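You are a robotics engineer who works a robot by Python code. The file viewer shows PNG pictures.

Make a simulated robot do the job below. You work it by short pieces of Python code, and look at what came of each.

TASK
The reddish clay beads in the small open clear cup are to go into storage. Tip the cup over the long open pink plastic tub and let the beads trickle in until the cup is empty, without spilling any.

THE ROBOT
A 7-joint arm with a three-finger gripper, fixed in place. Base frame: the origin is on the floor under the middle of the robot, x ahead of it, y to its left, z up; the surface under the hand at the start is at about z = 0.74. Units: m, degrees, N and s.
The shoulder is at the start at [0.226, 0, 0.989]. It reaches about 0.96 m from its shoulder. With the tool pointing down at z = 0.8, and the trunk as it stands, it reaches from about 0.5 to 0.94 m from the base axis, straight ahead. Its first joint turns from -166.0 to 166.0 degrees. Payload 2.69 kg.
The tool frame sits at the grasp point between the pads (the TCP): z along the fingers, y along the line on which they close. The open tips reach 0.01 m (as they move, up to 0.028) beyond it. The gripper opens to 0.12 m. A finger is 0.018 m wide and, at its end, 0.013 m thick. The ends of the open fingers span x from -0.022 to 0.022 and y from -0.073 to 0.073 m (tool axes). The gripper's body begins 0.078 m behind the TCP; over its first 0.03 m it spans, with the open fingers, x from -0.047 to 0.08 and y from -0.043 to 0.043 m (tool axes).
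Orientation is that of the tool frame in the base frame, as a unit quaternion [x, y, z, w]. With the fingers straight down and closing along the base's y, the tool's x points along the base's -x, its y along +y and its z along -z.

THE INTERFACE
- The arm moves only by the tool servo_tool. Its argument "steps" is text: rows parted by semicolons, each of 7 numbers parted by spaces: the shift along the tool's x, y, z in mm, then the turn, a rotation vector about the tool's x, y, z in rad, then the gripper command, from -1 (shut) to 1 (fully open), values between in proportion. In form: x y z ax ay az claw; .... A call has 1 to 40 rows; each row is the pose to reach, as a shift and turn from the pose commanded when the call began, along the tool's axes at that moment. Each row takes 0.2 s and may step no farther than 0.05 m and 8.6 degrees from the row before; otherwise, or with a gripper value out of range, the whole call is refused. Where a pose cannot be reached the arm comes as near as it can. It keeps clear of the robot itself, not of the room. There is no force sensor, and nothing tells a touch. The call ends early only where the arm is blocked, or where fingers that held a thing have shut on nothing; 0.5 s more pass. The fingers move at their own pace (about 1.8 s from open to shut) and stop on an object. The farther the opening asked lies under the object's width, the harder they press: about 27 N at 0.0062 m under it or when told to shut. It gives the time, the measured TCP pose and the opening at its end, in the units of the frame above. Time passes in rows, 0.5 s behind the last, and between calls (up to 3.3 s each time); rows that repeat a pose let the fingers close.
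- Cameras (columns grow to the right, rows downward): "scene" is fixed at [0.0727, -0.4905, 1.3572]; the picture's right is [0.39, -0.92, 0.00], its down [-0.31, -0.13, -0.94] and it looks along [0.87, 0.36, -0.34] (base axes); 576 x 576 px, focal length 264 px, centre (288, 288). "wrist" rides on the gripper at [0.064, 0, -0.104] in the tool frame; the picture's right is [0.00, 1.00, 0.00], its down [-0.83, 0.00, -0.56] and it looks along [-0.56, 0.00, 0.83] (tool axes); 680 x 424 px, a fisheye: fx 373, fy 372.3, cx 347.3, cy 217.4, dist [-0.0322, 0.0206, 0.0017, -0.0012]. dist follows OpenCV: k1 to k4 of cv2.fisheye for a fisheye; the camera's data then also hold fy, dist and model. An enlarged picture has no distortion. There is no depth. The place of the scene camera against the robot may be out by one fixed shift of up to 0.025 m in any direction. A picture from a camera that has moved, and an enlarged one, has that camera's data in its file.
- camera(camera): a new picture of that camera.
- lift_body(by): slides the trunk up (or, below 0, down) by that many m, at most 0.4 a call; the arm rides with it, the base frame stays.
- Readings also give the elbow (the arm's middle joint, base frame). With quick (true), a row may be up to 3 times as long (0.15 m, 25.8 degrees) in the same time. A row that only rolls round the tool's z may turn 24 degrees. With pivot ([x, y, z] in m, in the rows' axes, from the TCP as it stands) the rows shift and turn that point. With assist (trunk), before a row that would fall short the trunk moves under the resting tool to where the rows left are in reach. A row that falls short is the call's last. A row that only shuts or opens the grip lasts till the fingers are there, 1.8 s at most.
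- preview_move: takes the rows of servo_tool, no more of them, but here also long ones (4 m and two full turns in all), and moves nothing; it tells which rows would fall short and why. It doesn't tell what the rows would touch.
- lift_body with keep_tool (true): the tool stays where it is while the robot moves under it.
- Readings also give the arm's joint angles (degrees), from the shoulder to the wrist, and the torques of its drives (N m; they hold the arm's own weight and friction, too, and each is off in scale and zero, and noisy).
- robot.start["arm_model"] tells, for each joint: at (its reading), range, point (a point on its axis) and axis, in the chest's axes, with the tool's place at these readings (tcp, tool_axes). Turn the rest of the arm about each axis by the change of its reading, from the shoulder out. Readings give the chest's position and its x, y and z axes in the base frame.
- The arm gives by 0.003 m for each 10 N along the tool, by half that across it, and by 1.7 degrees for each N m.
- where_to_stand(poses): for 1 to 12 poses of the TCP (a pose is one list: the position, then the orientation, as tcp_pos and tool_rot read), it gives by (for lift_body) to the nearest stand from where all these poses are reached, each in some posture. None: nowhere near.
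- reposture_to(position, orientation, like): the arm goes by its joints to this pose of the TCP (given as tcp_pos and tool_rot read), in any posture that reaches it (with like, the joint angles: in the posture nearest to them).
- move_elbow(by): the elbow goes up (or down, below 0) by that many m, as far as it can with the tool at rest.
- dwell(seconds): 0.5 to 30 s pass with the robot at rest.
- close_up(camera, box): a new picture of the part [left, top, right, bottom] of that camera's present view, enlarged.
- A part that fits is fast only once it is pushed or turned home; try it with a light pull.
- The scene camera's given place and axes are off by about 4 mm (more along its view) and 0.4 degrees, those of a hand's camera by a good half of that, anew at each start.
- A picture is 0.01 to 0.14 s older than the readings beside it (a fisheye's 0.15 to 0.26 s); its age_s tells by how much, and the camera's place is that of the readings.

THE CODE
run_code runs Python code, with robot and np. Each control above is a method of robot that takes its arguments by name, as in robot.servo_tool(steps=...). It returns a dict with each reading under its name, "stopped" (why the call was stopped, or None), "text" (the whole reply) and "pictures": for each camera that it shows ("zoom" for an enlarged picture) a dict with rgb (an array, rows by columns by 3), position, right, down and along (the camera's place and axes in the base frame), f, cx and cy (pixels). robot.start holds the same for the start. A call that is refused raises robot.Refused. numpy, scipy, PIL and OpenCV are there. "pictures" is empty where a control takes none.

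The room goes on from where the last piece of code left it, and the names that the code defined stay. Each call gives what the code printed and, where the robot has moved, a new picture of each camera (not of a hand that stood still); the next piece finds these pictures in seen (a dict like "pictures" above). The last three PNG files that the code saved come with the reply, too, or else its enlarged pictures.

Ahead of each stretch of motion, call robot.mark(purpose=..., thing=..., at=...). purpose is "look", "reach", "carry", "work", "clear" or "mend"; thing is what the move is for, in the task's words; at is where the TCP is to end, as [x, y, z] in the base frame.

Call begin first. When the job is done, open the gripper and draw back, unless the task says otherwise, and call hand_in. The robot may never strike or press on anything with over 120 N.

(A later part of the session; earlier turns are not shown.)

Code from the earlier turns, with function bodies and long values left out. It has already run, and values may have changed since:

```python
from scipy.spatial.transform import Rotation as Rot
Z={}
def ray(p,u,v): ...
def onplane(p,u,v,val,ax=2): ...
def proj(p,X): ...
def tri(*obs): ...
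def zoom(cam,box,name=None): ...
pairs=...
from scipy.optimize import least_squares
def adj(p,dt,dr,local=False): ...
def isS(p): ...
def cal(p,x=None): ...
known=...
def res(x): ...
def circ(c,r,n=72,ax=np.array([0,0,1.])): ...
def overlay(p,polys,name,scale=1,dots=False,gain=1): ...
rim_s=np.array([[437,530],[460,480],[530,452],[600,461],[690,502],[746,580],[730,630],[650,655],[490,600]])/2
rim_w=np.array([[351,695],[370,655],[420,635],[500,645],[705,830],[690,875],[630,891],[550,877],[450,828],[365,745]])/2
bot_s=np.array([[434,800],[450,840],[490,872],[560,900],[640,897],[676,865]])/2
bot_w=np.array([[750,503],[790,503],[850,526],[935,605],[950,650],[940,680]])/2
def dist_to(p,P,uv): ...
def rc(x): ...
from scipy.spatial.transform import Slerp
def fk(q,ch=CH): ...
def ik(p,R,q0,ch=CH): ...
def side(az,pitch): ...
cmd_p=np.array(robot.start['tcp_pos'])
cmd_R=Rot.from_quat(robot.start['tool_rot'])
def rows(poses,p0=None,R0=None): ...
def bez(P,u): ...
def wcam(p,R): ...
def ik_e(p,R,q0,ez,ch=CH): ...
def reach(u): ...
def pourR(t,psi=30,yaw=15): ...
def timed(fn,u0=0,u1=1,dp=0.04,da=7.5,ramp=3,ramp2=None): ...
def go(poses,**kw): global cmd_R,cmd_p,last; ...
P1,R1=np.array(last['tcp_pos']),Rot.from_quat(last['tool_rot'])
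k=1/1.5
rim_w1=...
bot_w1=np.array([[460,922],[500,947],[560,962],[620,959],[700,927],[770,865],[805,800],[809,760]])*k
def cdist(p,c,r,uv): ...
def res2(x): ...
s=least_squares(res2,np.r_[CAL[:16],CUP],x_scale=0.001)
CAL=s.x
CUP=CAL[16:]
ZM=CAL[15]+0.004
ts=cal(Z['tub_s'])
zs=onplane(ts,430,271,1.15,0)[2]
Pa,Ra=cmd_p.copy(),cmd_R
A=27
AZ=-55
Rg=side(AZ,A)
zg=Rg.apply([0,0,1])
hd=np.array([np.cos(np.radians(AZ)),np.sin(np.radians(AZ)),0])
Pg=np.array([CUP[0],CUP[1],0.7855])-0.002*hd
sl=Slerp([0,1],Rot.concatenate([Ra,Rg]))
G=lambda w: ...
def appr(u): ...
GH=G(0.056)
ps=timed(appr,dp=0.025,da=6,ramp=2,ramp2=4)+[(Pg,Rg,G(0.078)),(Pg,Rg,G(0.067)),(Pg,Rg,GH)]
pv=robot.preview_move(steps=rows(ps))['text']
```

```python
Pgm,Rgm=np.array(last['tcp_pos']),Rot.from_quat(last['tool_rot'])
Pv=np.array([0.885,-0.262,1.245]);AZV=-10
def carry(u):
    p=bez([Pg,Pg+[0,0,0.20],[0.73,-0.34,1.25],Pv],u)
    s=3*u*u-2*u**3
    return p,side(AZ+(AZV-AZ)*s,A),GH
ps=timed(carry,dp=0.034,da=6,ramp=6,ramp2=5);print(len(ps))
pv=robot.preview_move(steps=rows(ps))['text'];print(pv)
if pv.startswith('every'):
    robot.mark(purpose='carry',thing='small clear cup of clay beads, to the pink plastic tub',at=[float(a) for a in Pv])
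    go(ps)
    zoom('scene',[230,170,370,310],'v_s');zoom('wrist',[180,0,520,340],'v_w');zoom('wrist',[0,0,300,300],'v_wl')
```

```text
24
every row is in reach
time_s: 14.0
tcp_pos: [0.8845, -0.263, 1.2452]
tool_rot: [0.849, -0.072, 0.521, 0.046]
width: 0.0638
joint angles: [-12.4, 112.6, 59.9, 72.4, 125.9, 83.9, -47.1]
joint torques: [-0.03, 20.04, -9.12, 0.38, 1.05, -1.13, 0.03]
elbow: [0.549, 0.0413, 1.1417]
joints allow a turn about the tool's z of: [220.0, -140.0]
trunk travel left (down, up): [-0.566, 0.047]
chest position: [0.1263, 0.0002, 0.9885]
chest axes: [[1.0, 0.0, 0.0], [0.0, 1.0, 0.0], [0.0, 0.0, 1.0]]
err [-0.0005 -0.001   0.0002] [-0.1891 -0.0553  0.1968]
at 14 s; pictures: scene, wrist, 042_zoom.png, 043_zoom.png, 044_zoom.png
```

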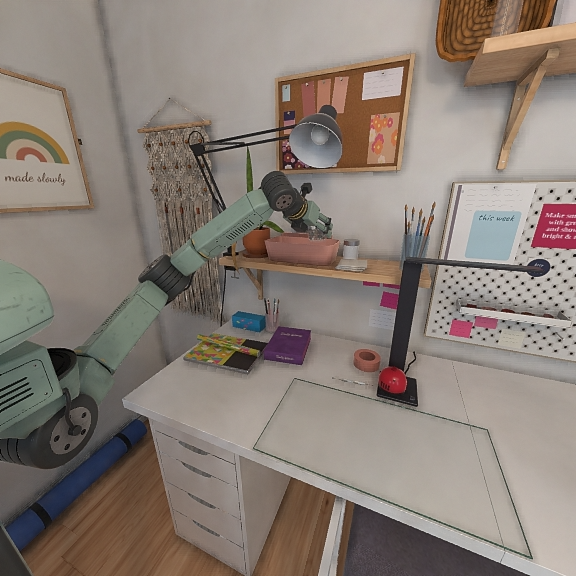

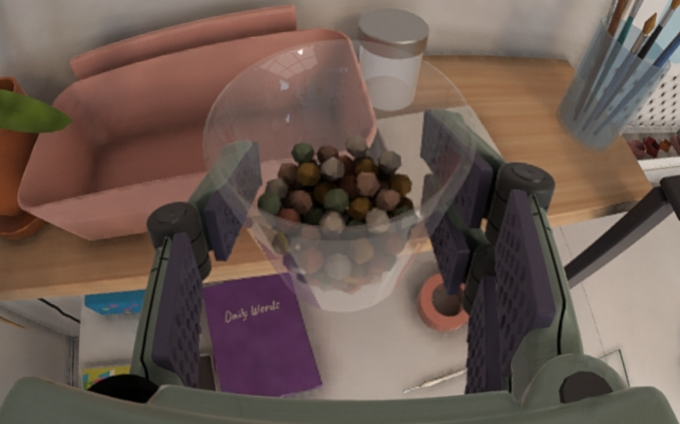

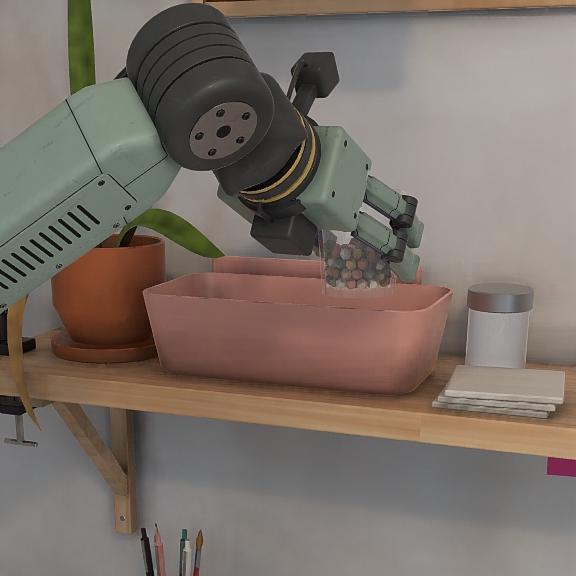

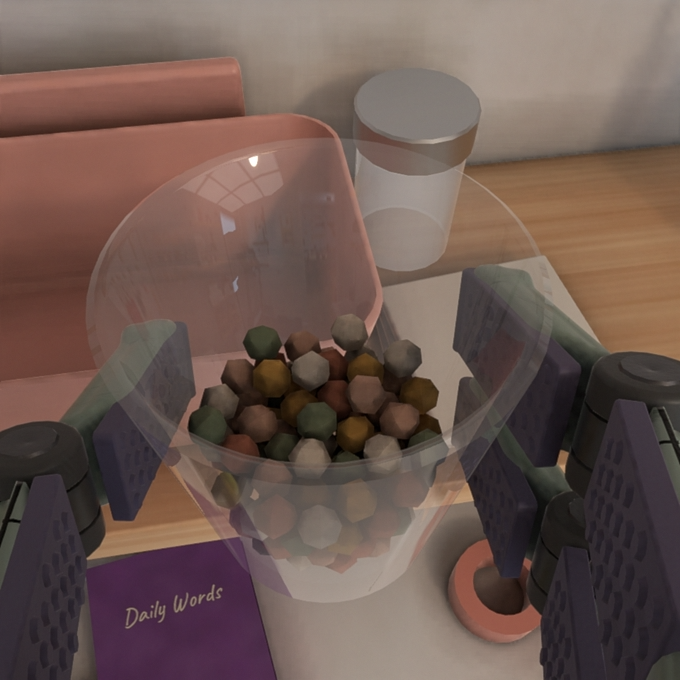

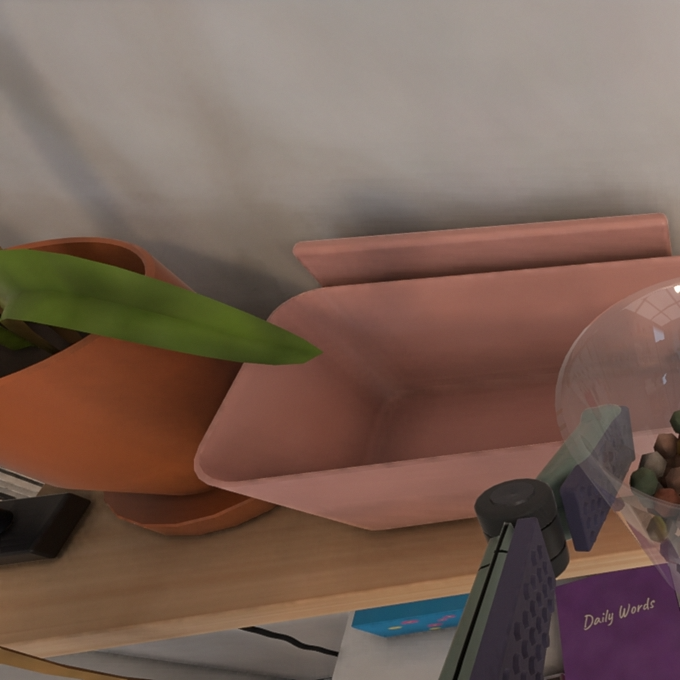

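```python
W2=robot.camera(camera='wrist')['pictures']['wrist']
P2,R2=np.array(last['tcp_pos']),Rot.from_quat(last['tool_rot'])
c=lambda n:cal(Z[n])
print('leaf tip',tri((c('v_wl'),321,352),(c('tub_s'),166,155)))
print('hook r',tri((c('v_w'),238,59),(c('tub_s'),396,167)))
print('hook l',tri((c('v_wl'),296,242),(c('tub_s'),155,155)))
print('jar top',tri((c('v_w'),417,104),(c('tub_s'),488,193)))
print('tile far r',tri((c('v_w'),545,256),(c('tub_s'),563,290)))
rimpts={'v_wl':[(680,258),(500,271),(330,286),(295,296),(272,313),(240,368),(205,437),(195,462),(200,478),(215,484),(300,472),(420,458),(555,442)],
'v_w':[(0,138),(150,124),(280,114),(315,119),(336,138),(358,205),(382,295),(379,320),(180,359),(0,381)],
'tub_s':[(71,196),(85,199),(200,207),(300,214),(380,219),(405,216),(431,194),(400,188),(250,179),(140,174),(118,177)]}
def rr(x,P):
    d=Rot.from_rotvec([0,0,-x[5]]).apply(P-[x[0],x[1],x[2]])[:,:2];q=np.abs(d)-[x[3]-x[6],x[4]-x[6]]
    return np.linalg.norm(np.maximum(q,0),axis=1)+np.minimum(q.max(1),0)-x[6]
def rt(x):
    return np.concatenate([rr(x,np.array([onplane(c(n),u,v,x[2]) for u,v in pts]))/(0.004 if n=='tub_s' else 0.001) for n,pts in rimpts.items()])
s=least_squares(rt,[1.025,-0.165,1.177,0.065,0.135,0,0.02],x_scale=0.001);TUB=s.x;print(TUB,s.fun.round(1))
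def rimcurve(x,inset=0,dz=0,n=12):
    P=[]
    for i,(sx,sy) in enumerate([(1,1),(-1,1),(-1,-1),(1,-1)]):
        for t in np.linspace(i*np.pi/2,(i+1)*np.pi/2,n): P.append([sx*(x[3]-inset-x[6])+x[6]*np.cos(t),sy*(x[4]-inset-x[6])+x[6]*np.sin(t),dz])
    P.append(P[0]);return Rot.from_rotvec([0,0,x[5]]).apply(P)+x[:3]
top_t=Rgm.inv().apply(CUP[:3]-Pgm);bot_t=Rgm.inv().apply(np.array([CUP[0],CUP[1],ZM])-Pgm);ax_t=(top_t-bot_t)/np.linalg.norm(top_t-bot_t)
def cupc(p,R): return [circ(p+R.apply(top_t),CUP[3],ax=R.apply(ax_t)),circ(p+R.apply(bot_t),CUP[4],ax=R.apply(ax_t))]
overlay(W2,[rimcurve(TUB)]+cupc(P2,R2),'a.png',2)
overlay(Z['v_s'],[rimcurve(TUB)]+cupc(P2,R2),'b.png',2)
```

```text
leaf tip (array([ 0.9993, -0.1004,  1.2094]), [0.001657022747373274, 0.0016570227473730907])
hook r (array([ 1.1228, -0.2574,  1.1908]), [0.0006756870898355903, 0.0006756870898355495])
hook l (array([ 1.1284, -0.0343,  1.1894]), [0.000991021448106983, 0.0009910214481067452])
jar top (array([ 1.0945, -0.3389,  1.1786]), [0.0007140993722035254, 0.0007140993722033834])
tile far r (array([ 1.0487, -0.4078,  1.1164]), [0.0005890737714777865, 0.0005890737714777968])
[ 1.0307 -0.161   1.1768  0.0701  0.1372 -0.0066  0.0221] [-1.9  0.9  0.5 -0.9  0.1  1.  -0.4 -0.5  0.7  1.1 -0.7 -0.4 -0.2  0.5
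  1.3  0.4 -1.2 -1.3  0.4  0.4  1.7 -0.5 -0.4 -0.7  0.  -0.  -0.  -0.1
  0.2 -0.6  0.3  0.2 -1.1 -0.2]
at 14 s; pictures: a.png, b.png
```

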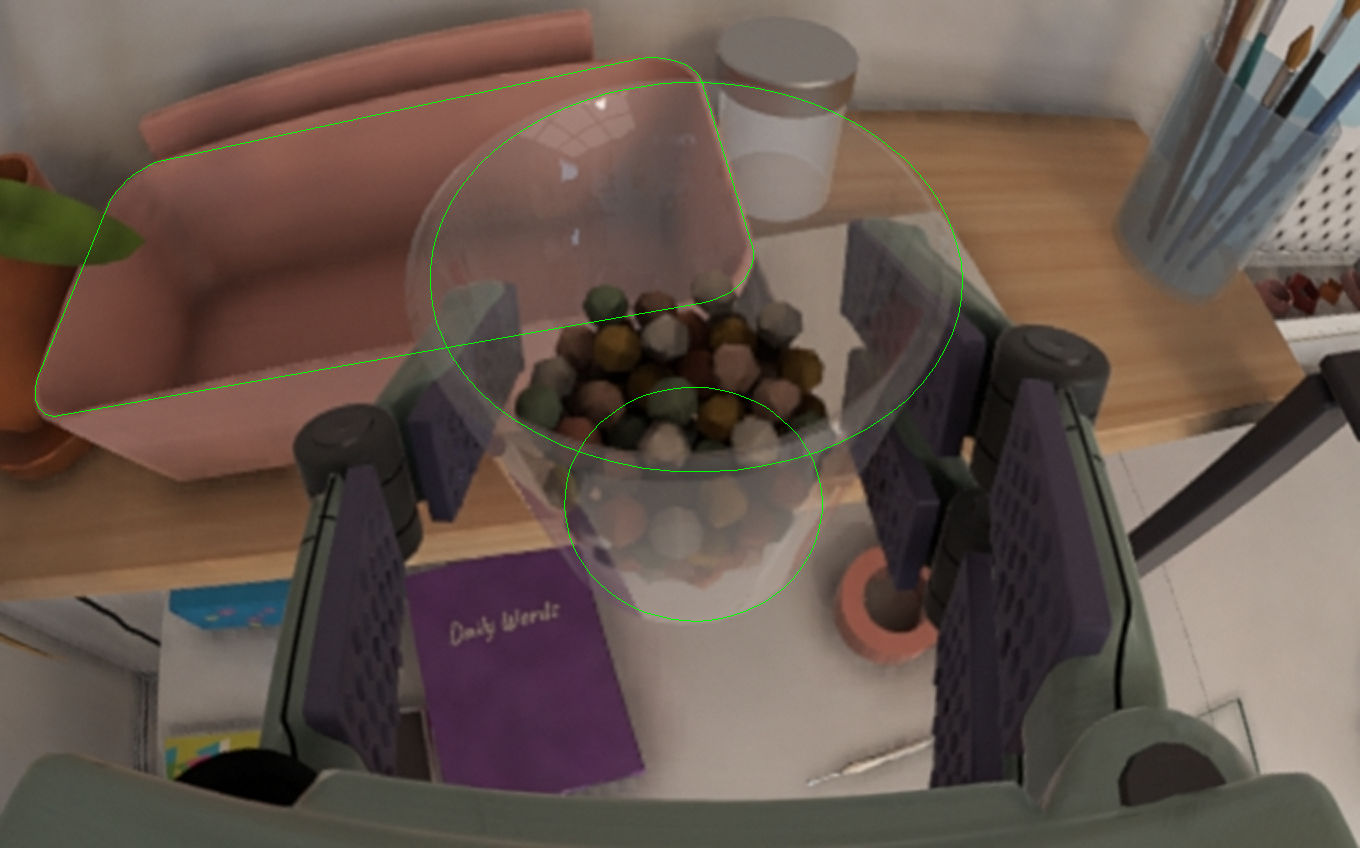

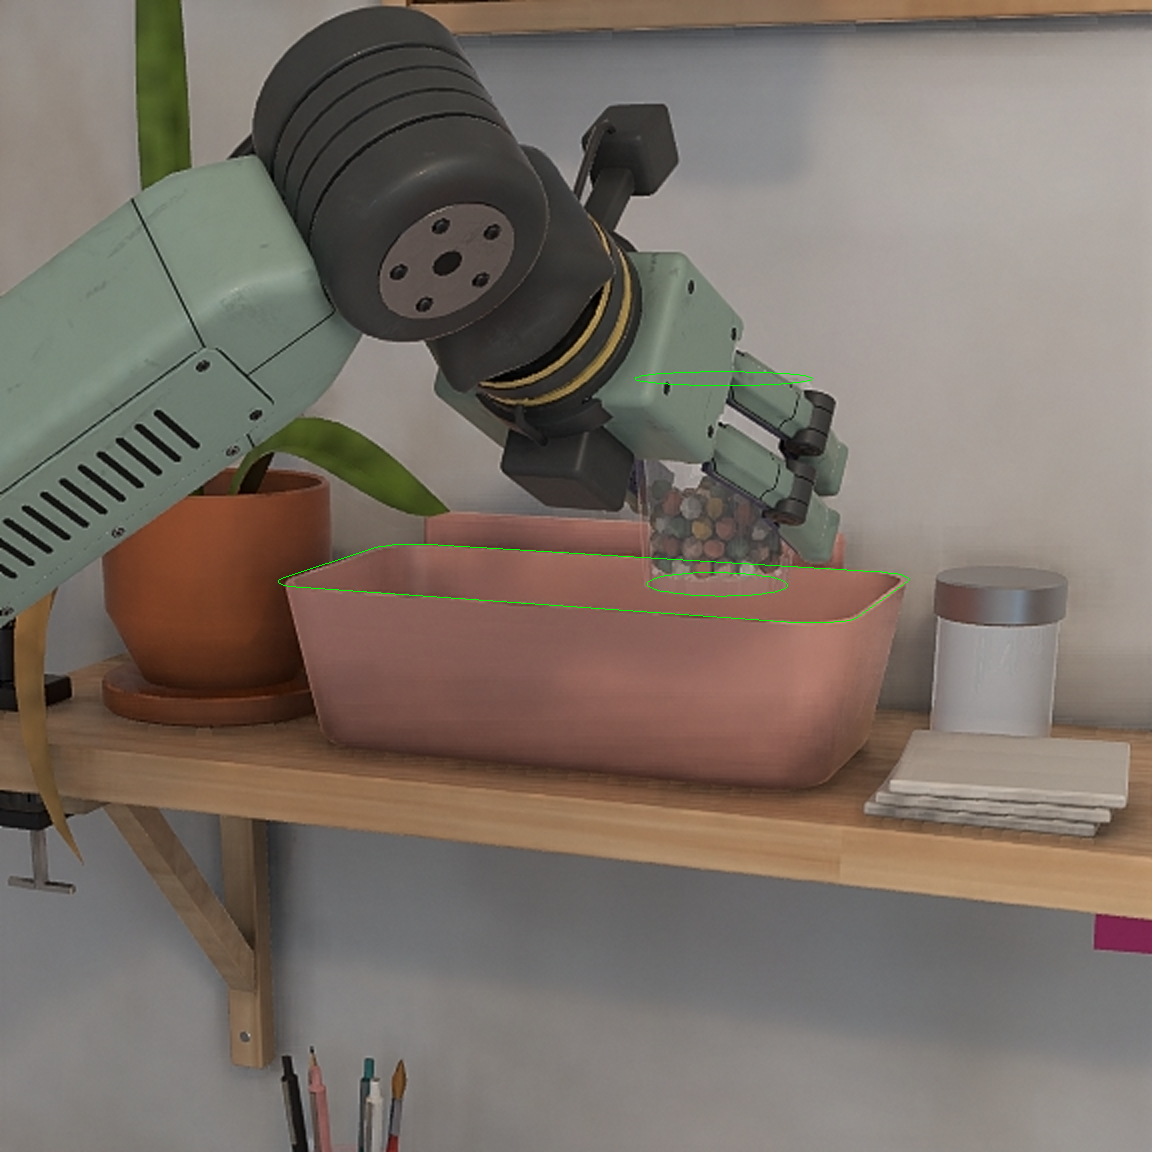

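```python
from scipy.spatial import cKDTree
from scipy.interpolate import PchipInterpolator as PC
def box(x,y,z,h=0.004):
    g=[np.linspace(a,b,max(2,int(abs(b-a)/h)+1)) for a,b in (x,y,z)];P=np.stack(np.meshgrid(*g),-1).reshape(-1,3)
    m=np.zeros(len(P),bool)
    for i,r in enumerate((x,y,z)): m|=np.isclose(P[:,i],r[0])|np.isclose(P[:,i],r[1])
    return P[m]
def sph(c,r,n=400):
    v=np.random.RandomState(0).randn(n,3);return np.array(c)+r*v/np.linalg.norm(v,axis=1)[:,None]
top_t=top_t+[0,-0.002,0];bot_t=bot_t+[0,-0.0005,0];ax_t=(top_t-bot_t)/np.linalg.norm(top_t-bot_t)
HM={'body':np.r_[box((-.03,.03),(-.045,.045),(-.12,-.076)),box((-.056,-.03),(-.022,.022),(-.13,-.085)),box((-.04,.04),(-.04,.04),(-.19,-.12))],
'cam':sph([0.068,0,-0.110],0.022),
'fing':np.r_[box((-.011,.011),(-.052,-.03),(-.078,.027)),box((-.024,.024),(.03,.052),(-.078,.027))],
'cup':np.concatenate([circ(bot_t+(top_t-bot_t)*t,CUP[4]+(CUP[3]-CUP[4])*t,ax=ax_t) for t in np.linspace(0,1,12)]),
'wrist':sph([0,0,-.235],.06)}
def dens(P,h=0.003): return np.concatenate([np.linspace(a,b,max(2,int(np.linalg.norm(b-a)/h)+1)) for a,b in zip(P[:-1],P[1:])])
tubP=np.concatenate([dens(rimcurve(TUB,0.018*t,-0.078*t)) for t in np.linspace(0,1,20)]+[box((1.10,1.13),(-.26,-.03),(1.17,1.192))])
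print('leaf arch',tri((c('v_wl'),60,285),(c('tub_s'),90,110)))
leafP=np.concatenate([dens(np.array([[0.999,-0.100,1.209],[0.999+d,-0.075,1.23],[1.005+d,-0.03,1.248],[1.02,0.02,1.21]])) for d in (-0.014,0,0.014)])
OB={'tub':cKDTree(tubP),'leaf':cKDTree(leafP),'jar':cKDTree(np.concatenate([circ([1.0945,-0.339,1.179],r) for r in (0.01,0.02,0.031)]))}
def clear(p,R):
    out={}
    for o,t in OB.items():
        d={k:t.query(p+R.apply(P))[0].min() for k,P in HM.items()};k=min(d,key=d.get);out[o]=(k,round(float(d[k]),3))
    return out
TH=[0,20,40,60,75,90,105,120,135]
PSI=PC(TH,[AZV,0,11,20,25,28,30,32,34])
LX=PC(TH,[0,0.96,1.012,1.026,1.026,1.026,1.026,1.026,1.026])
def pourR(t): return Rot.from_rotvec([-np.radians(t),0,0])*side(float(PSI(t)),A)
def lipoff(t):
    R=pourR(t);d=Rot.from_rotvec([-np.radians(t),0,0]).apply([0,1,0]);return R.apply(top_t)+CUP[3]*d
L0=Pv+lipoff(0);print(L0)
LIP=PC(TH,np.array([L0,[0.962,-0.226,1.263],[1.013,-0.224,1.240],[1.026,-0.222,1.213],[1.026,-0.222,1.196],[1.026,-0.222,1.186],[1.026,-0.222,1.184],[1.026,-0.225,1.192],[1.026,-0.228,1.21]]))
def pour(t): return LIP(t)-lipoff(t),pourR(t),GH
q=np.array(last['joint angles'])
for t in range(0,136,10):
    p,R,g=pour(t);q,e=ik(p,R,q);pts=fk(q)[2]
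    print(t,p.round(3),q.round(0),round(e,1),'wr',pts[5].round(3),clear(p,R))
print(robot.preview_move(steps=rows([pour(t) for t in range(5,136,5)]))['text'])
```

```text
leaf arch (array([ 1.011 , -0.0296,  1.2404]), [0.0011366089408448067, 0.0011366089408445378])
[ 0.8882 -0.2271  1.2805]
0 [ 0.885 -0.262  1.245] [-12. 112.  60.  73. 126.  84. -47.] 0.0 wr [ 0.678 -0.226  1.352] {'tub': ('cup', 0.052), 'leaf': ('fing', 0.143), 'jar': ('cup', 0.164)}
10 [ 0.925 -0.267  1.244] [ -8. 111.  60.  64. 129.  79. -54.] 0.0 wr [ 0.716 -0.23   1.346] {'tub': ('cup', 0.024), 'leaf': ('fing', 0.128), 'jar': ('cup', 0.123)}
20 [ 0.959 -0.271  1.242] [ -3. 111.  60.  54. 132.  75. -60.] 0.0 wr [ 0.749 -0.235  1.342] {'tub': ('cup', 0.016), 'leaf': ('fing', 0.124), 'jar': ('cup', 0.089)}
30 [ 0.99  -0.274  1.239] [  3. 111.  60.  41. 133.  71. -65.] 0.0 wr [ 0.781 -0.238  1.342] {'tub': ('cup', 0.02), 'leaf': ('fing', 0.124), 'jar': ('cup', 0.061)}
40 [ 1.011 -0.274  1.236] [ 10. 114.  59.  25. 133.  66. -68.] 0.0 wr [ 0.805 -0.236  1.344] {'tub': ('cup', 0.018), 'leaf': ('fing', 0.126), 'jar': ('cup', 0.043)}
50 [ 1.02  -0.273  1.231] [ 16. 116.  57.  11. 131.  62. -71.] 2.8 wr [ 0.816 -0.227  1.342] {'tub': ('cup', 0.012), 'leaf': ('body', 0.123), 'jar': ('cup', 0.035)}
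60 [ 1.024 -0.271  1.227] [ 14. 116.  55.  11. 129.  61. -78.] 4.7 wr [ 0.823 -0.213  1.339] {'tub': ('cup', 0.006), 'leaf': ('cam', 0.11), 'jar': ('cup', 0.031)}
70 [ 1.024 -0.268  1.223] [ 13. 115.  52.  11. 126.  61. -84.] 2.4 wr [ 0.83  -0.195  1.337] {'tub': ('cup', 0.005), 'leaf': ('cam', 0.09), 'jar': ('cup', 0.031)}
80 [ 1.024 -0.263  1.222] [ 15. 118.  48.   2. 122.  57. -84.] 0.3 wr [ 0.836 -0.174  1.331] {'tub': ('cup', 0.009), 'leaf': ('cam', 0.07), 'jar': ('cup', 0.033)}
90 [ 1.025 -0.257  1.222] [ 13. 117.  44.   2. 118.  56. -87.] 6.6 wr [ 0.845 -0.152  1.326] {'tub': ('fing', 0.016), 'leaf': ('cam', 0.051), 'jar': ('cup', 0.039)}
100 [ 1.025 -0.251  1.226] [ 11. 116.  40.   2. 114.  54. -89.] 13.3 wr [ 0.854 -0.129  1.319] {'tub': ('fing', 0.016), 'leaf': ('cam', 0.035), 'jar': ('cup', 0.048)}
110 [ 1.025 -0.243  1.232] [  9. 116.  35.   2. 110.  52. -91.] 19.6 wr [ 0.863 -0.107  1.31 ] {'tub': ('fing', 0.019), 'leaf': ('cam', 0.024), 'jar': ('cup', 0.06)}
120 [ 1.025 -0.237  1.241] [  7. 115.  30.   2. 105.  50. -93.] 24.2 wr [ 0.871 -0.088  1.301] {'tub': ('cam', 0.019), 'leaf': ('cam', 0.018), 'jar': ('fing', 0.071)}
130 [ 1.025 -0.231  1.254] [  6. 114.  26.   2. 101.  48. -94.] 27.8 wr [ 0.877 -0.072  1.291] {'tub': ('cam', 0.013), 'leaf': ('cam', 0.016), 'jar': ('fing', 0.076)}
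would fall short: row 11, 12, 13, 14 (row 11: the arm is stretched; short by 0.005 m and 6.0 degrees; another posture of the arm reaches the last pose; with assist the robot looks for a place from which the rows are in reach)
at 14 s; pictures: scene, wrist
```

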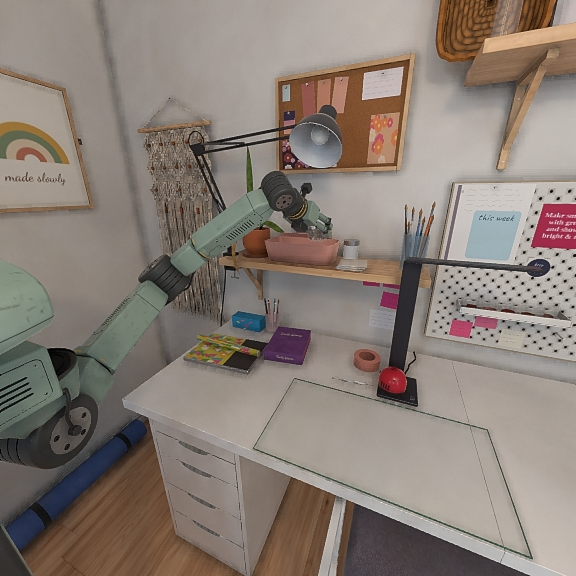

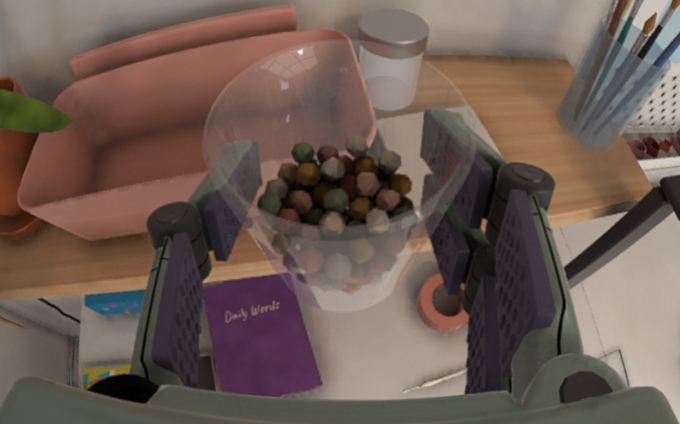

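```python
PSI=PC(TH,[AZV,-6,1,9,14,17,19,22,25])
LIP=PC(TH,np.array([L0,[0.956,-0.224,1.266],[1.003,-0.221,1.243],[1.021,-0.219,1.219],[1.024,-0.219,1.202],[1.024,-0.219,1.190],[1.024,-0.221,1.189],[1.024,-0.226,1.199],[1.024,-0.230,1.218]]))
q=np.array(last['joint angles'])
for t in range(0,136,10):
    p,R,g=pour(t);q,e=ik(p,R,q);pts=fk(q)[2]
    print(t,p.round(3),q.round(0),round(e,1),'wr',pts[5].round(3),clear(p,R))
print(robot.preview_move(steps=rows([pour(t) for t in range(5,136,5)]))['text'])
overlay(Z['upper'],[pour(t)[0]+pour(t)[1].apply(HM[k]) for t in (0,20,40,60,90,120) for k in ('cam','wrist')],'a.png',1.5,dots=True)
```

```text
0 [ 0.885 -0.262  1.245] [-12. 112.  60.  73. 126.  84. -47.] 0.0 wr [ 0.678 -0.226  1.352] {'tub': ('cup', 0.052), 'leaf': ('fing', 0.143), 'jar': ('cup', 0.164)}
10 [ 0.922 -0.266  1.245] [-10. 110.  59.  66. 128.  78. -51.] 0.0 wr [ 0.714 -0.218  1.345] {'tub': ('cup', 0.027), 'leaf': ('fing', 0.129), 'jar': ('cup', 0.127)}
20 [ 0.953 -0.269  1.245] [ -7. 108.  58.  60. 130.  72. -57.] 0.0 wr [ 0.744 -0.212  1.338] {'tub': ('cup', 0.019), 'leaf': ('fing', 0.125), 'jar': ('cup', 0.096)}
30 [ 0.98  -0.271  1.242] [ -5. 107.  56.  53. 131.  68. -63.] 0.0 wr [ 0.771 -0.208  1.33 ] {'tub': ('cup', 0.019), 'leaf': ('fing', 0.121), 'jar': ('cup', 0.071)}
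40 [ 1.    -0.271  1.239] [ -2. 107.  55.  48. 132.  64. -69.] 0.0 wr [ 0.79  -0.205  1.323] {'tub': ('cup', 0.023), 'leaf': ('fing', 0.119), 'jar': ('cup', 0.053)}
50 [ 1.012 -0.27   1.235] [ -1. 106.  53.  44. 133.  62. -77.] 0.0 wr [ 0.803 -0.2    1.318] {'tub': ('cup', 0.017), 'leaf': ('body', 0.113), 'jar': ('cup', 0.044)}
60 [ 1.019 -0.268  1.232] [ -0. 105.  50.  43. 133.  61. -84.] 0.0 wr [ 0.811 -0.192  1.314] {'tub': ('cup', 0.013), 'leaf': ('cam', 0.103), 'jar': ('cup', 0.039)}
70 [ 1.021 -0.265  1.229] [ -1. 103.  47.  44. 132.  60. -92.] 0.0 wr [ 0.817 -0.18   1.308] {'tub': ('cup', 0.012), 'leaf': ('cam', 0.083), 'jar': ('cup', 0.038)}
80 [ 1.022 -0.26   1.226] [  -2.  101.   44.   47.  132.   59. -100.] 0.0 wr [ 0.819 -0.164  1.299] {'tub': ('cup', 0.014), 'leaf': ('cam', 0.065), 'jar': ('cup', 0.039)}
90 [ 1.022 -0.254  1.226] [  -4.   98.   41.   50.  132.   57. -107.] 0.0 wr [ 0.821 -0.148  1.288] {'tub': ('fing', 0.013), 'leaf': ('cam', 0.048), 'jar': ('cup', 0.044)}
100 [ 1.022 -0.249  1.231] [  -5.   95.   38.   53.  132.   55. -113.] 0.0 wr [ 0.823 -0.132  1.277] {'tub': ('fing', 0.014), 'leaf': ('cam', 0.037), 'jar': ('cup', 0.053)}
110 [ 1.022 -0.243  1.237] [  -5.   92.   34.   55.  131.   52. -119.] 0.0 wr [ 0.825 -0.118  1.267] {'tub': ('fing', 0.017), 'leaf': ('cam', 0.03), 'jar': ('fing', 0.062)}
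120 [ 1.022 -0.239  1.248] [  -5.   90.   31.   56.  130.   49. -125.] 0.0 wr [ 0.828 -0.107  1.263] {'tub': ('cam', 0.016), 'leaf': ('cam', 0.028), 'jar': ('fing', 0.066)}
130 [ 1.022 -0.233  1.261] [  -4.   89.   27.   56.  129.   46. -129.] 0.0 wr [ 0.831 -0.096  1.258] {'tub': ('cam', 0.012), 'leaf': ('cam', 0.027), 'jar': ('fing', 0.074)}
every row is in reach
at 14 s; pictures: scene, wrist, a.png
```

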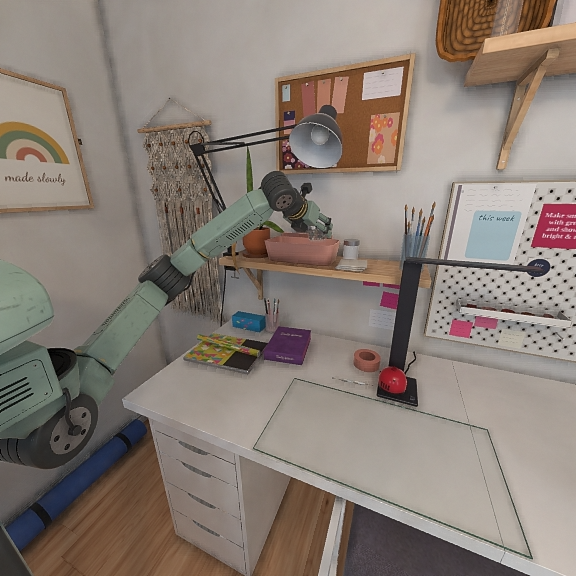

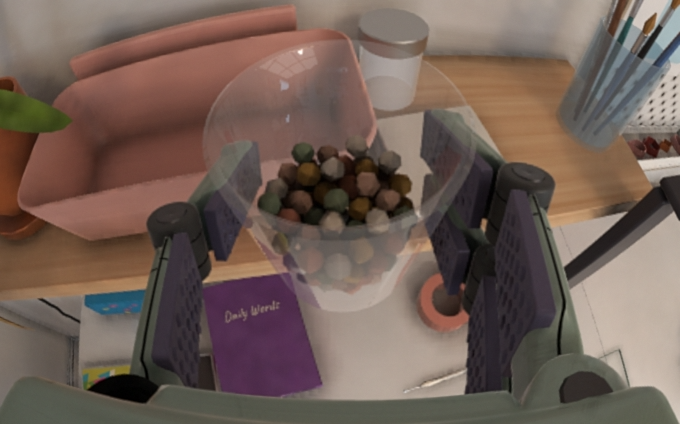

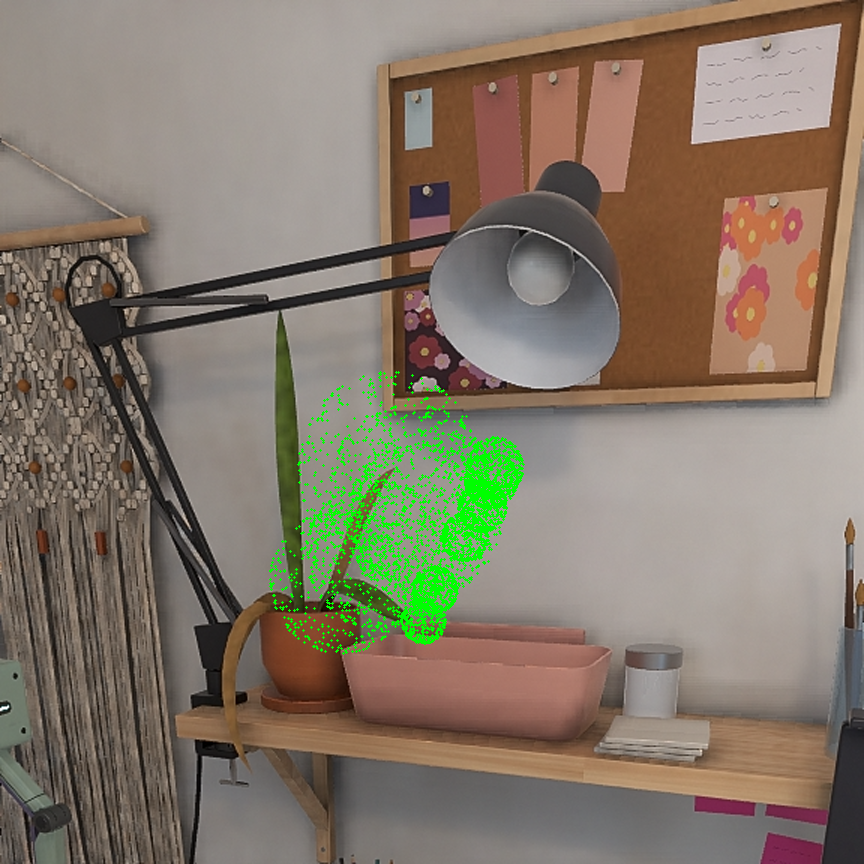

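```python
ps=timed(pour,0,55,dp=0.016,da=4.5,ramp=3,ramp2=4);print(len(ps))
robot.mark(purpose='work',thing='tip the cup of clay beads over the pink plastic tub',at=[float(a) for a in pour(115)[0]])
go(ps)
zoom('scene',[255,190,365,300],'p_s')
overlay(robot.camera(camera='wrist')['pictures']['wrist'],[dens(rimcurve(TUB)),np.linspace(LIP(55),LIP(55)*[1,1,0]+[0,0,1.10],10)],'a.png',2)
overlay(Z['p_s'],[],'b.png',1.5)
```

```text
17
time_s: 17.8
tcp_pos: [1.0153, -0.2686, 1.2336]
tool_rot: [0.769, 0.288, 0.44, 0.364]
width: 0.0635
joint angles: [-0.6, 105.7, 52.0, 43.4, 132.5, 61.5, -80.9]
joint torques: [-0.31, 24.72, -6.63, 4.73, 0.56, -1.47, 0.0]
elbow: [0.5707, -0.0237, 1.1102]
joints allow a turn about the tool's z of: [260.0, -100.0]
trunk travel left (down, up): [-0.566, 0.047]
chest position: [0.1263, 0.0001, 0.9885]
chest axes: [[1.0, 0.0, 0.0], [0.0, 1.0, 0.0001], [0.0, -0.0001, 1.0]]
err [-0.0006  0.0001 -0.0003] [ 0.0302 -0.1601  0.1572]
at 18 s; pictures: scene, wrist, a.png, b.png
```

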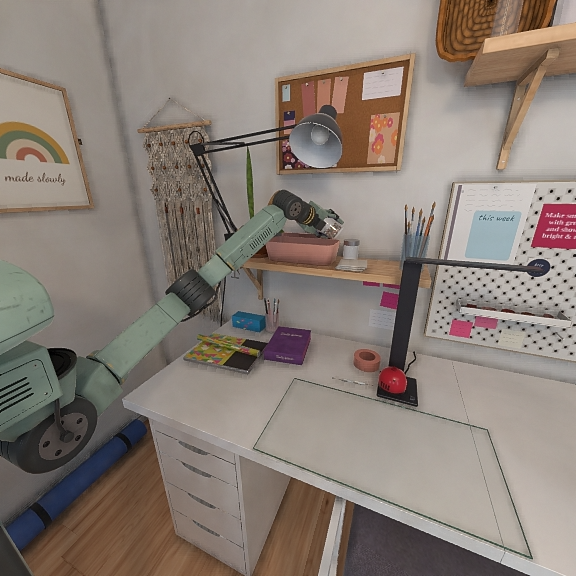

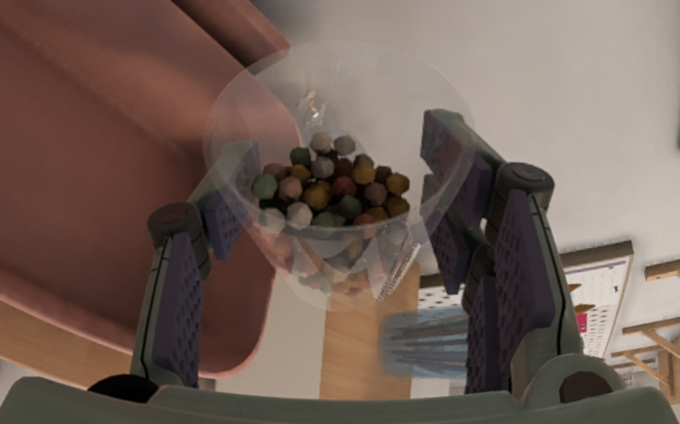

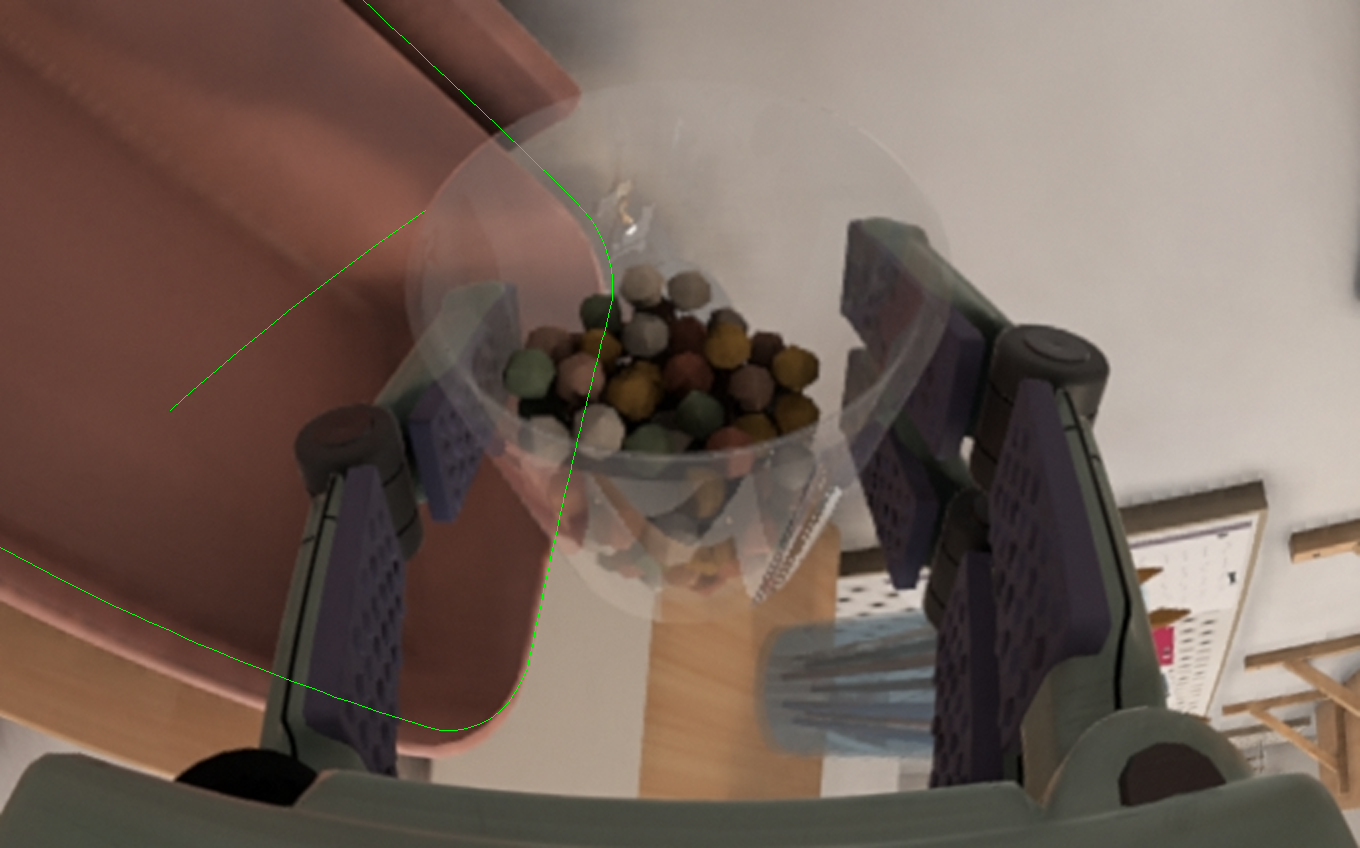

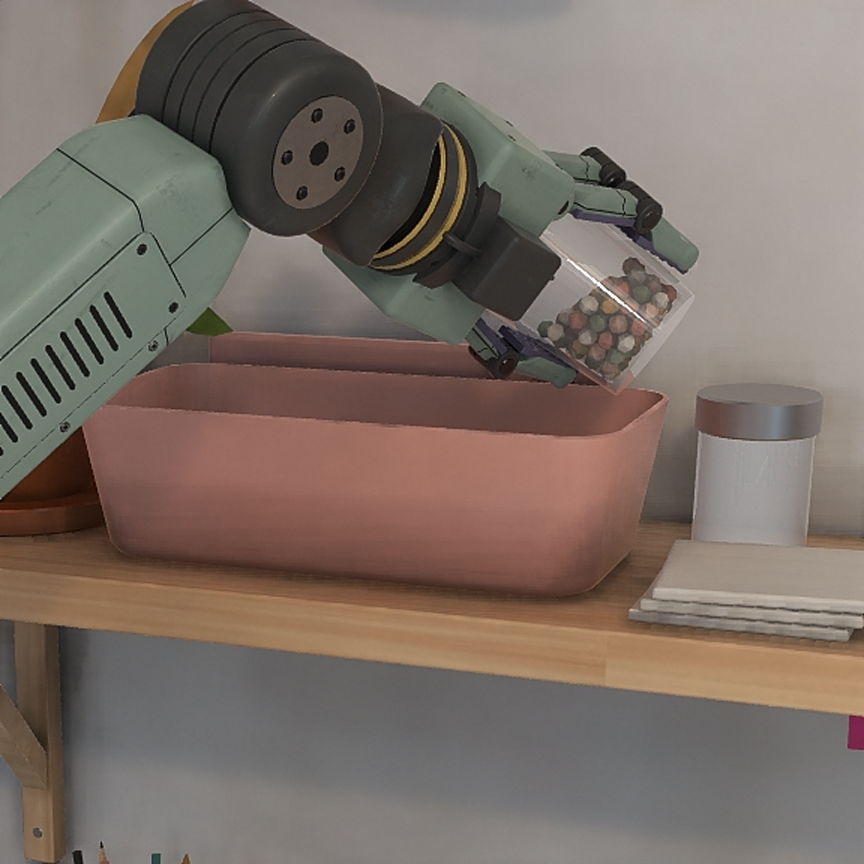

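```python
Z['w3']=robot.camera(camera='wrist')['pictures']['wrist']
rimpts['w3']=[(u/2,v/2) for u,v in [(343,0),(420,68),(490,133),(580,222),(603,280),(545,585),(525,690),(490,742),(440,757),(262,712),(130,660),(0,597)]]
s=least_squares(rt,TUB,x_scale=0.001);TUB=s.x;print(TUB,s.fun.round(1))
OB['tub']=cKDTree(np.concatenate([dens(rimcurve(TUB,0.018*t,-0.078*t)) for t in np.linspace(0,1,20)]))
cl=[clear(*pour(t)[:2])['tub'] for t in range(55,131,5)];print(cl)
if min(d for k,d in cl[:12])>0.007:
    th=np.r_[55+np.cumsum([0.8,2,2.5,2.5,2.2,2,1.6,1.4]),np.linspace(70,102,33)[1:]]
    go([pour(t) for t in th])
    zoom('scene',[255,190,365,300],'p_s2');overlay(Z['p_s2'],[],'b.png',1.5)
```

```text
[ 1.0273 -0.1619  1.1783  0.0701  0.136  -0.0225  0.0238] [ 0.6  1.6 -0.3 -0.3  0.9  1.  -1.1 -0.7  0.7  1.  -1.5 -2.  -2.8  1.2
  3.1  3.1  1.3 -1.6  0.3  0.9  0.7 -3.6 -2.5  0.4  1.6  1.2  0.9  1.1
  1.1 -0.3 -0.7 -1.3 -2.5 -0.7 -2.7 -1.7 -1.2 -1.4 -3.3 -0.4  0.9  1.4
  0.8  2.4  2.6  2.7]
[('cup', 0.013), ('cup', 0.011), ('cup', 0.01), ('cup', 0.01), ('cup', 0.011), ('cup', 0.013), ('fing', 0.013), ('fing', 0.013), ('fing', 0.013), ('fing', 0.013), ('fing', 0.013), ('body', 0.015), ('cam', 0.017), ('cam', 0.015), ('cam', 0.013), ('cam', 0.011)]
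time_s: 26.9
tcp_pos: [1.0215, -0.249, 1.2314]
tool_rot: [0.595, 0.487, 0.219, 0.601]
width: 0.0635
joint angles: [-4.9, 93.8, 36.4, 54.0, 132.5, 54.3, -114.6]
joint torques: [-0.59, 24.48, -6.48, 7.2, 0.01, -1.73, 0.1]
elbow: [0.5848, 0.0131, 1.0416]
joints allow a turn about the tool's z of: [300.0, -70.0]
trunk travel left (down, up): [-0.566, 0.047]
chest position: [0.1263, 0.0002, 0.9883]
chest axes: [[1.0, 0.0, -0.0001], [0.0, 1.0, 0.0], [0.0001, 0.0, 1.0]]
err [-0.0005 -0.0014 -0.0004] [ 0.0738 -0.1167  0.0745]
at 28 s; pictures: scene, wrist, b.png
```

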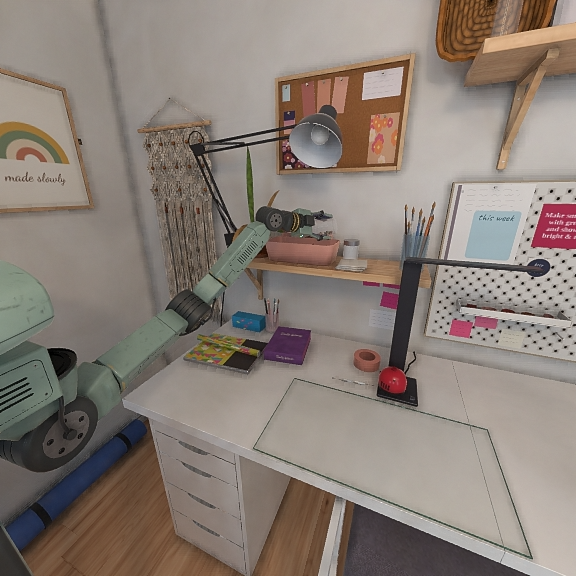

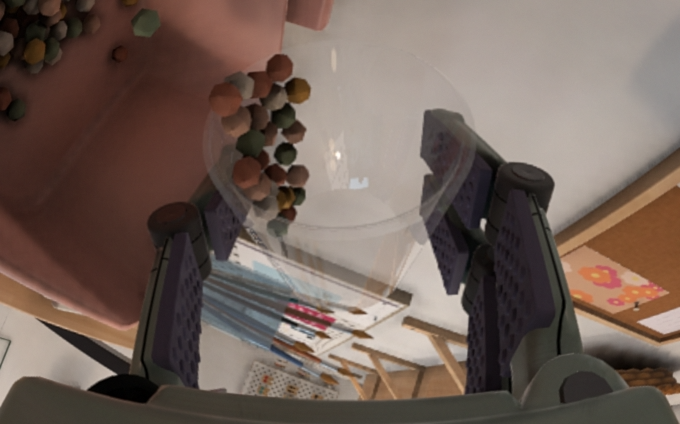

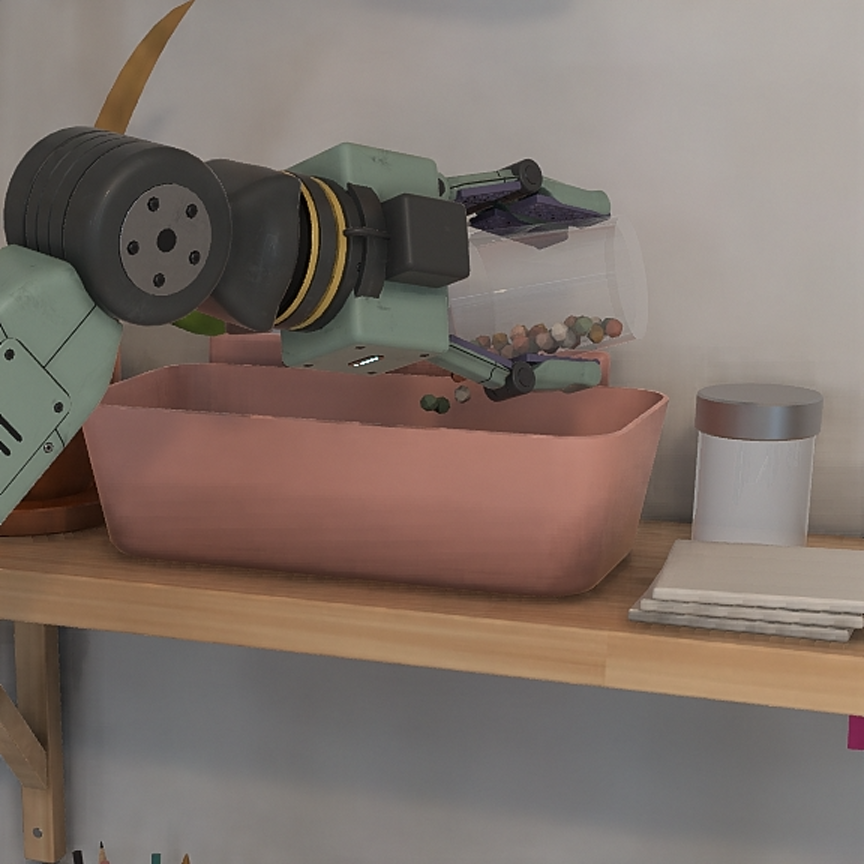

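```python
go([pour(t) for t in np.linspace(102,120,15)[1:]])
zoom('scene',[255,190,365,300],'p_s3');overlay(Z['p_s3'],[],'b.png',1.5)
```

```text
time_s: 35.0
tcp_pos: [1.0207, -0.2399, 1.2493]
tool_rot: [0.507, 0.525, 0.117, 0.674]
width: 0.0635
joint angles: [-4.9, 90.4, 30.3, 56.0, 130.9, 49.7, -124.4]
joint torques: [0.06, 24.83, -6.22, 7.26, -0.14, -1.67, 0.12]
elbow: [0.5864, 0.0119, 1.0208]
joints allow a turn about the tool's z of: [310.0, -70.0]
trunk travel left (down, up): [-0.566, 0.047]
chest position: [0.1263, 0.0002, 0.9883]
chest axes: [[1.0, 0.0, 0.0001], [0.0, 1.0, 0.0], [-0.0001, 0.0, 1.0]]
err [-0.0015 -0.0014  0.0011] [ 0.3194 -0.036  -0.0365]
at 35 s; pictures: scene, wrist, b.png
```

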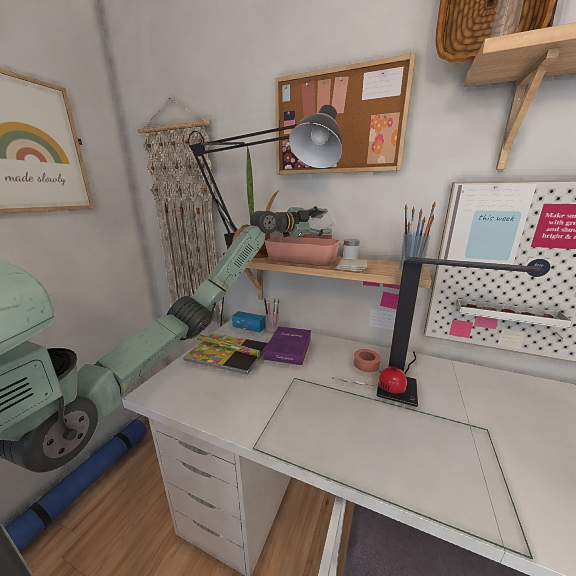

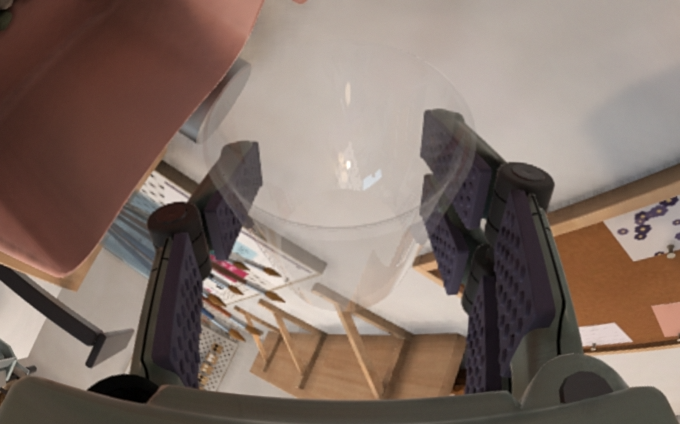

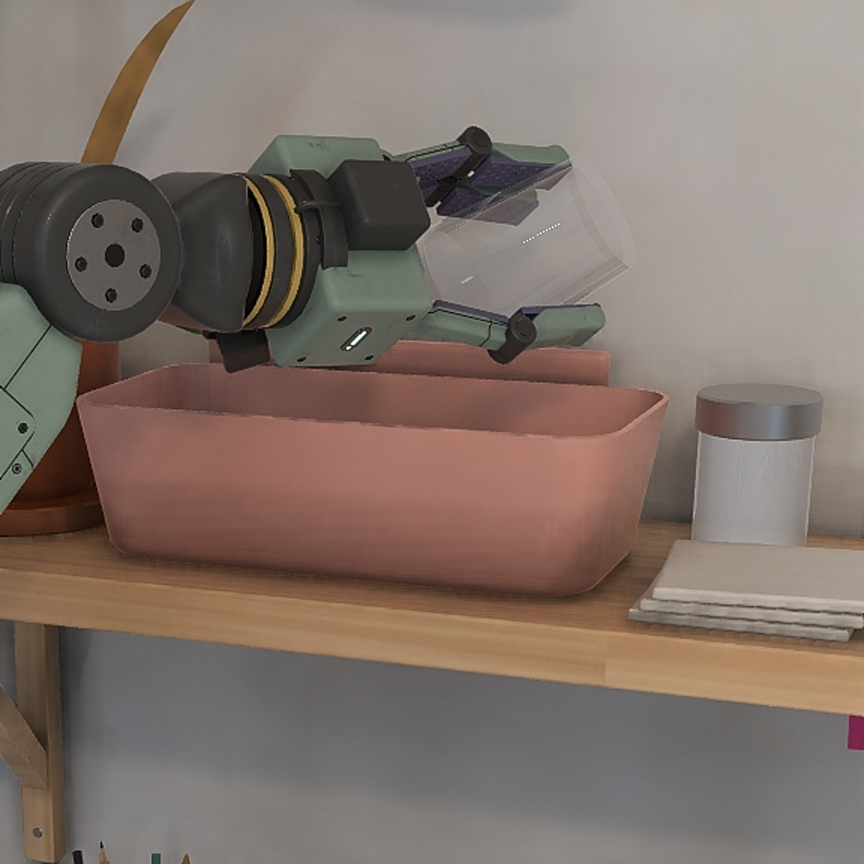

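```python
Pe=pour(120)[0];Pv2=np.array([0.872,-0.268,1.245])
def back(u):
    return bez([Pe,[0.99,-0.245,1.262],[0.93,-0.255,1.26],Pv2],u),pourR(120*(1-u)),GH
ps=timed(back,dp=0.025,da=7.5,ramp=3,ramp2=3);print(len(ps))
cl=[clear(p,R) for p,R,g in ps];m=min(min(v[1] for v in c_.values()) for c_ in cl);print(m)
pv=robot.preview_move(steps=rows(ps))['text'];print(pv)
if pv.startswith('every') and m>0.012:
    robot.mark(purpose='carry',thing='empty clear cup, back to its place on the desk',at=[float(a) for a in Pg])
    go(ps)
    zoom('wrist',[0,0,340,300],'e_w');zoom('scene',[215,190,375,350],'e_s')
```

```text
20
0.017
every row is in reach
time_s: 39.4
tcp_pos: [0.8702, -0.2674, 1.2451]
tool_rot: [0.85, -0.076, 0.519, 0.046]
width: 0.0635
joint angles: [-12.1, 111.9, 58.2, 74.7, 126.9, 86.4, -47.6]
joint torques: [0.2, 19.58, -9.42, -0.12, 1.06, -0.91, -0.04]
elbow: [0.5494, 0.0385, 1.1409]
joints allow a turn about the tool's z of: [220.0, -140.0]
trunk travel left (down, up): [-0.566, 0.047]
chest position: [0.1257, 0.0002, 0.9872]
chest axes: [[1.0, 0.0, -0.0001], [0.0, 1.0, 0.0001], [0.0001, -0.0001, 1.0]]
err [-0.0018  0.0006  0.0001] [ 0.0718  0.1782 -0.1945]
at 39 s; pictures: scene, wrist, 064_zoom.png, 065_zoom.png
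```

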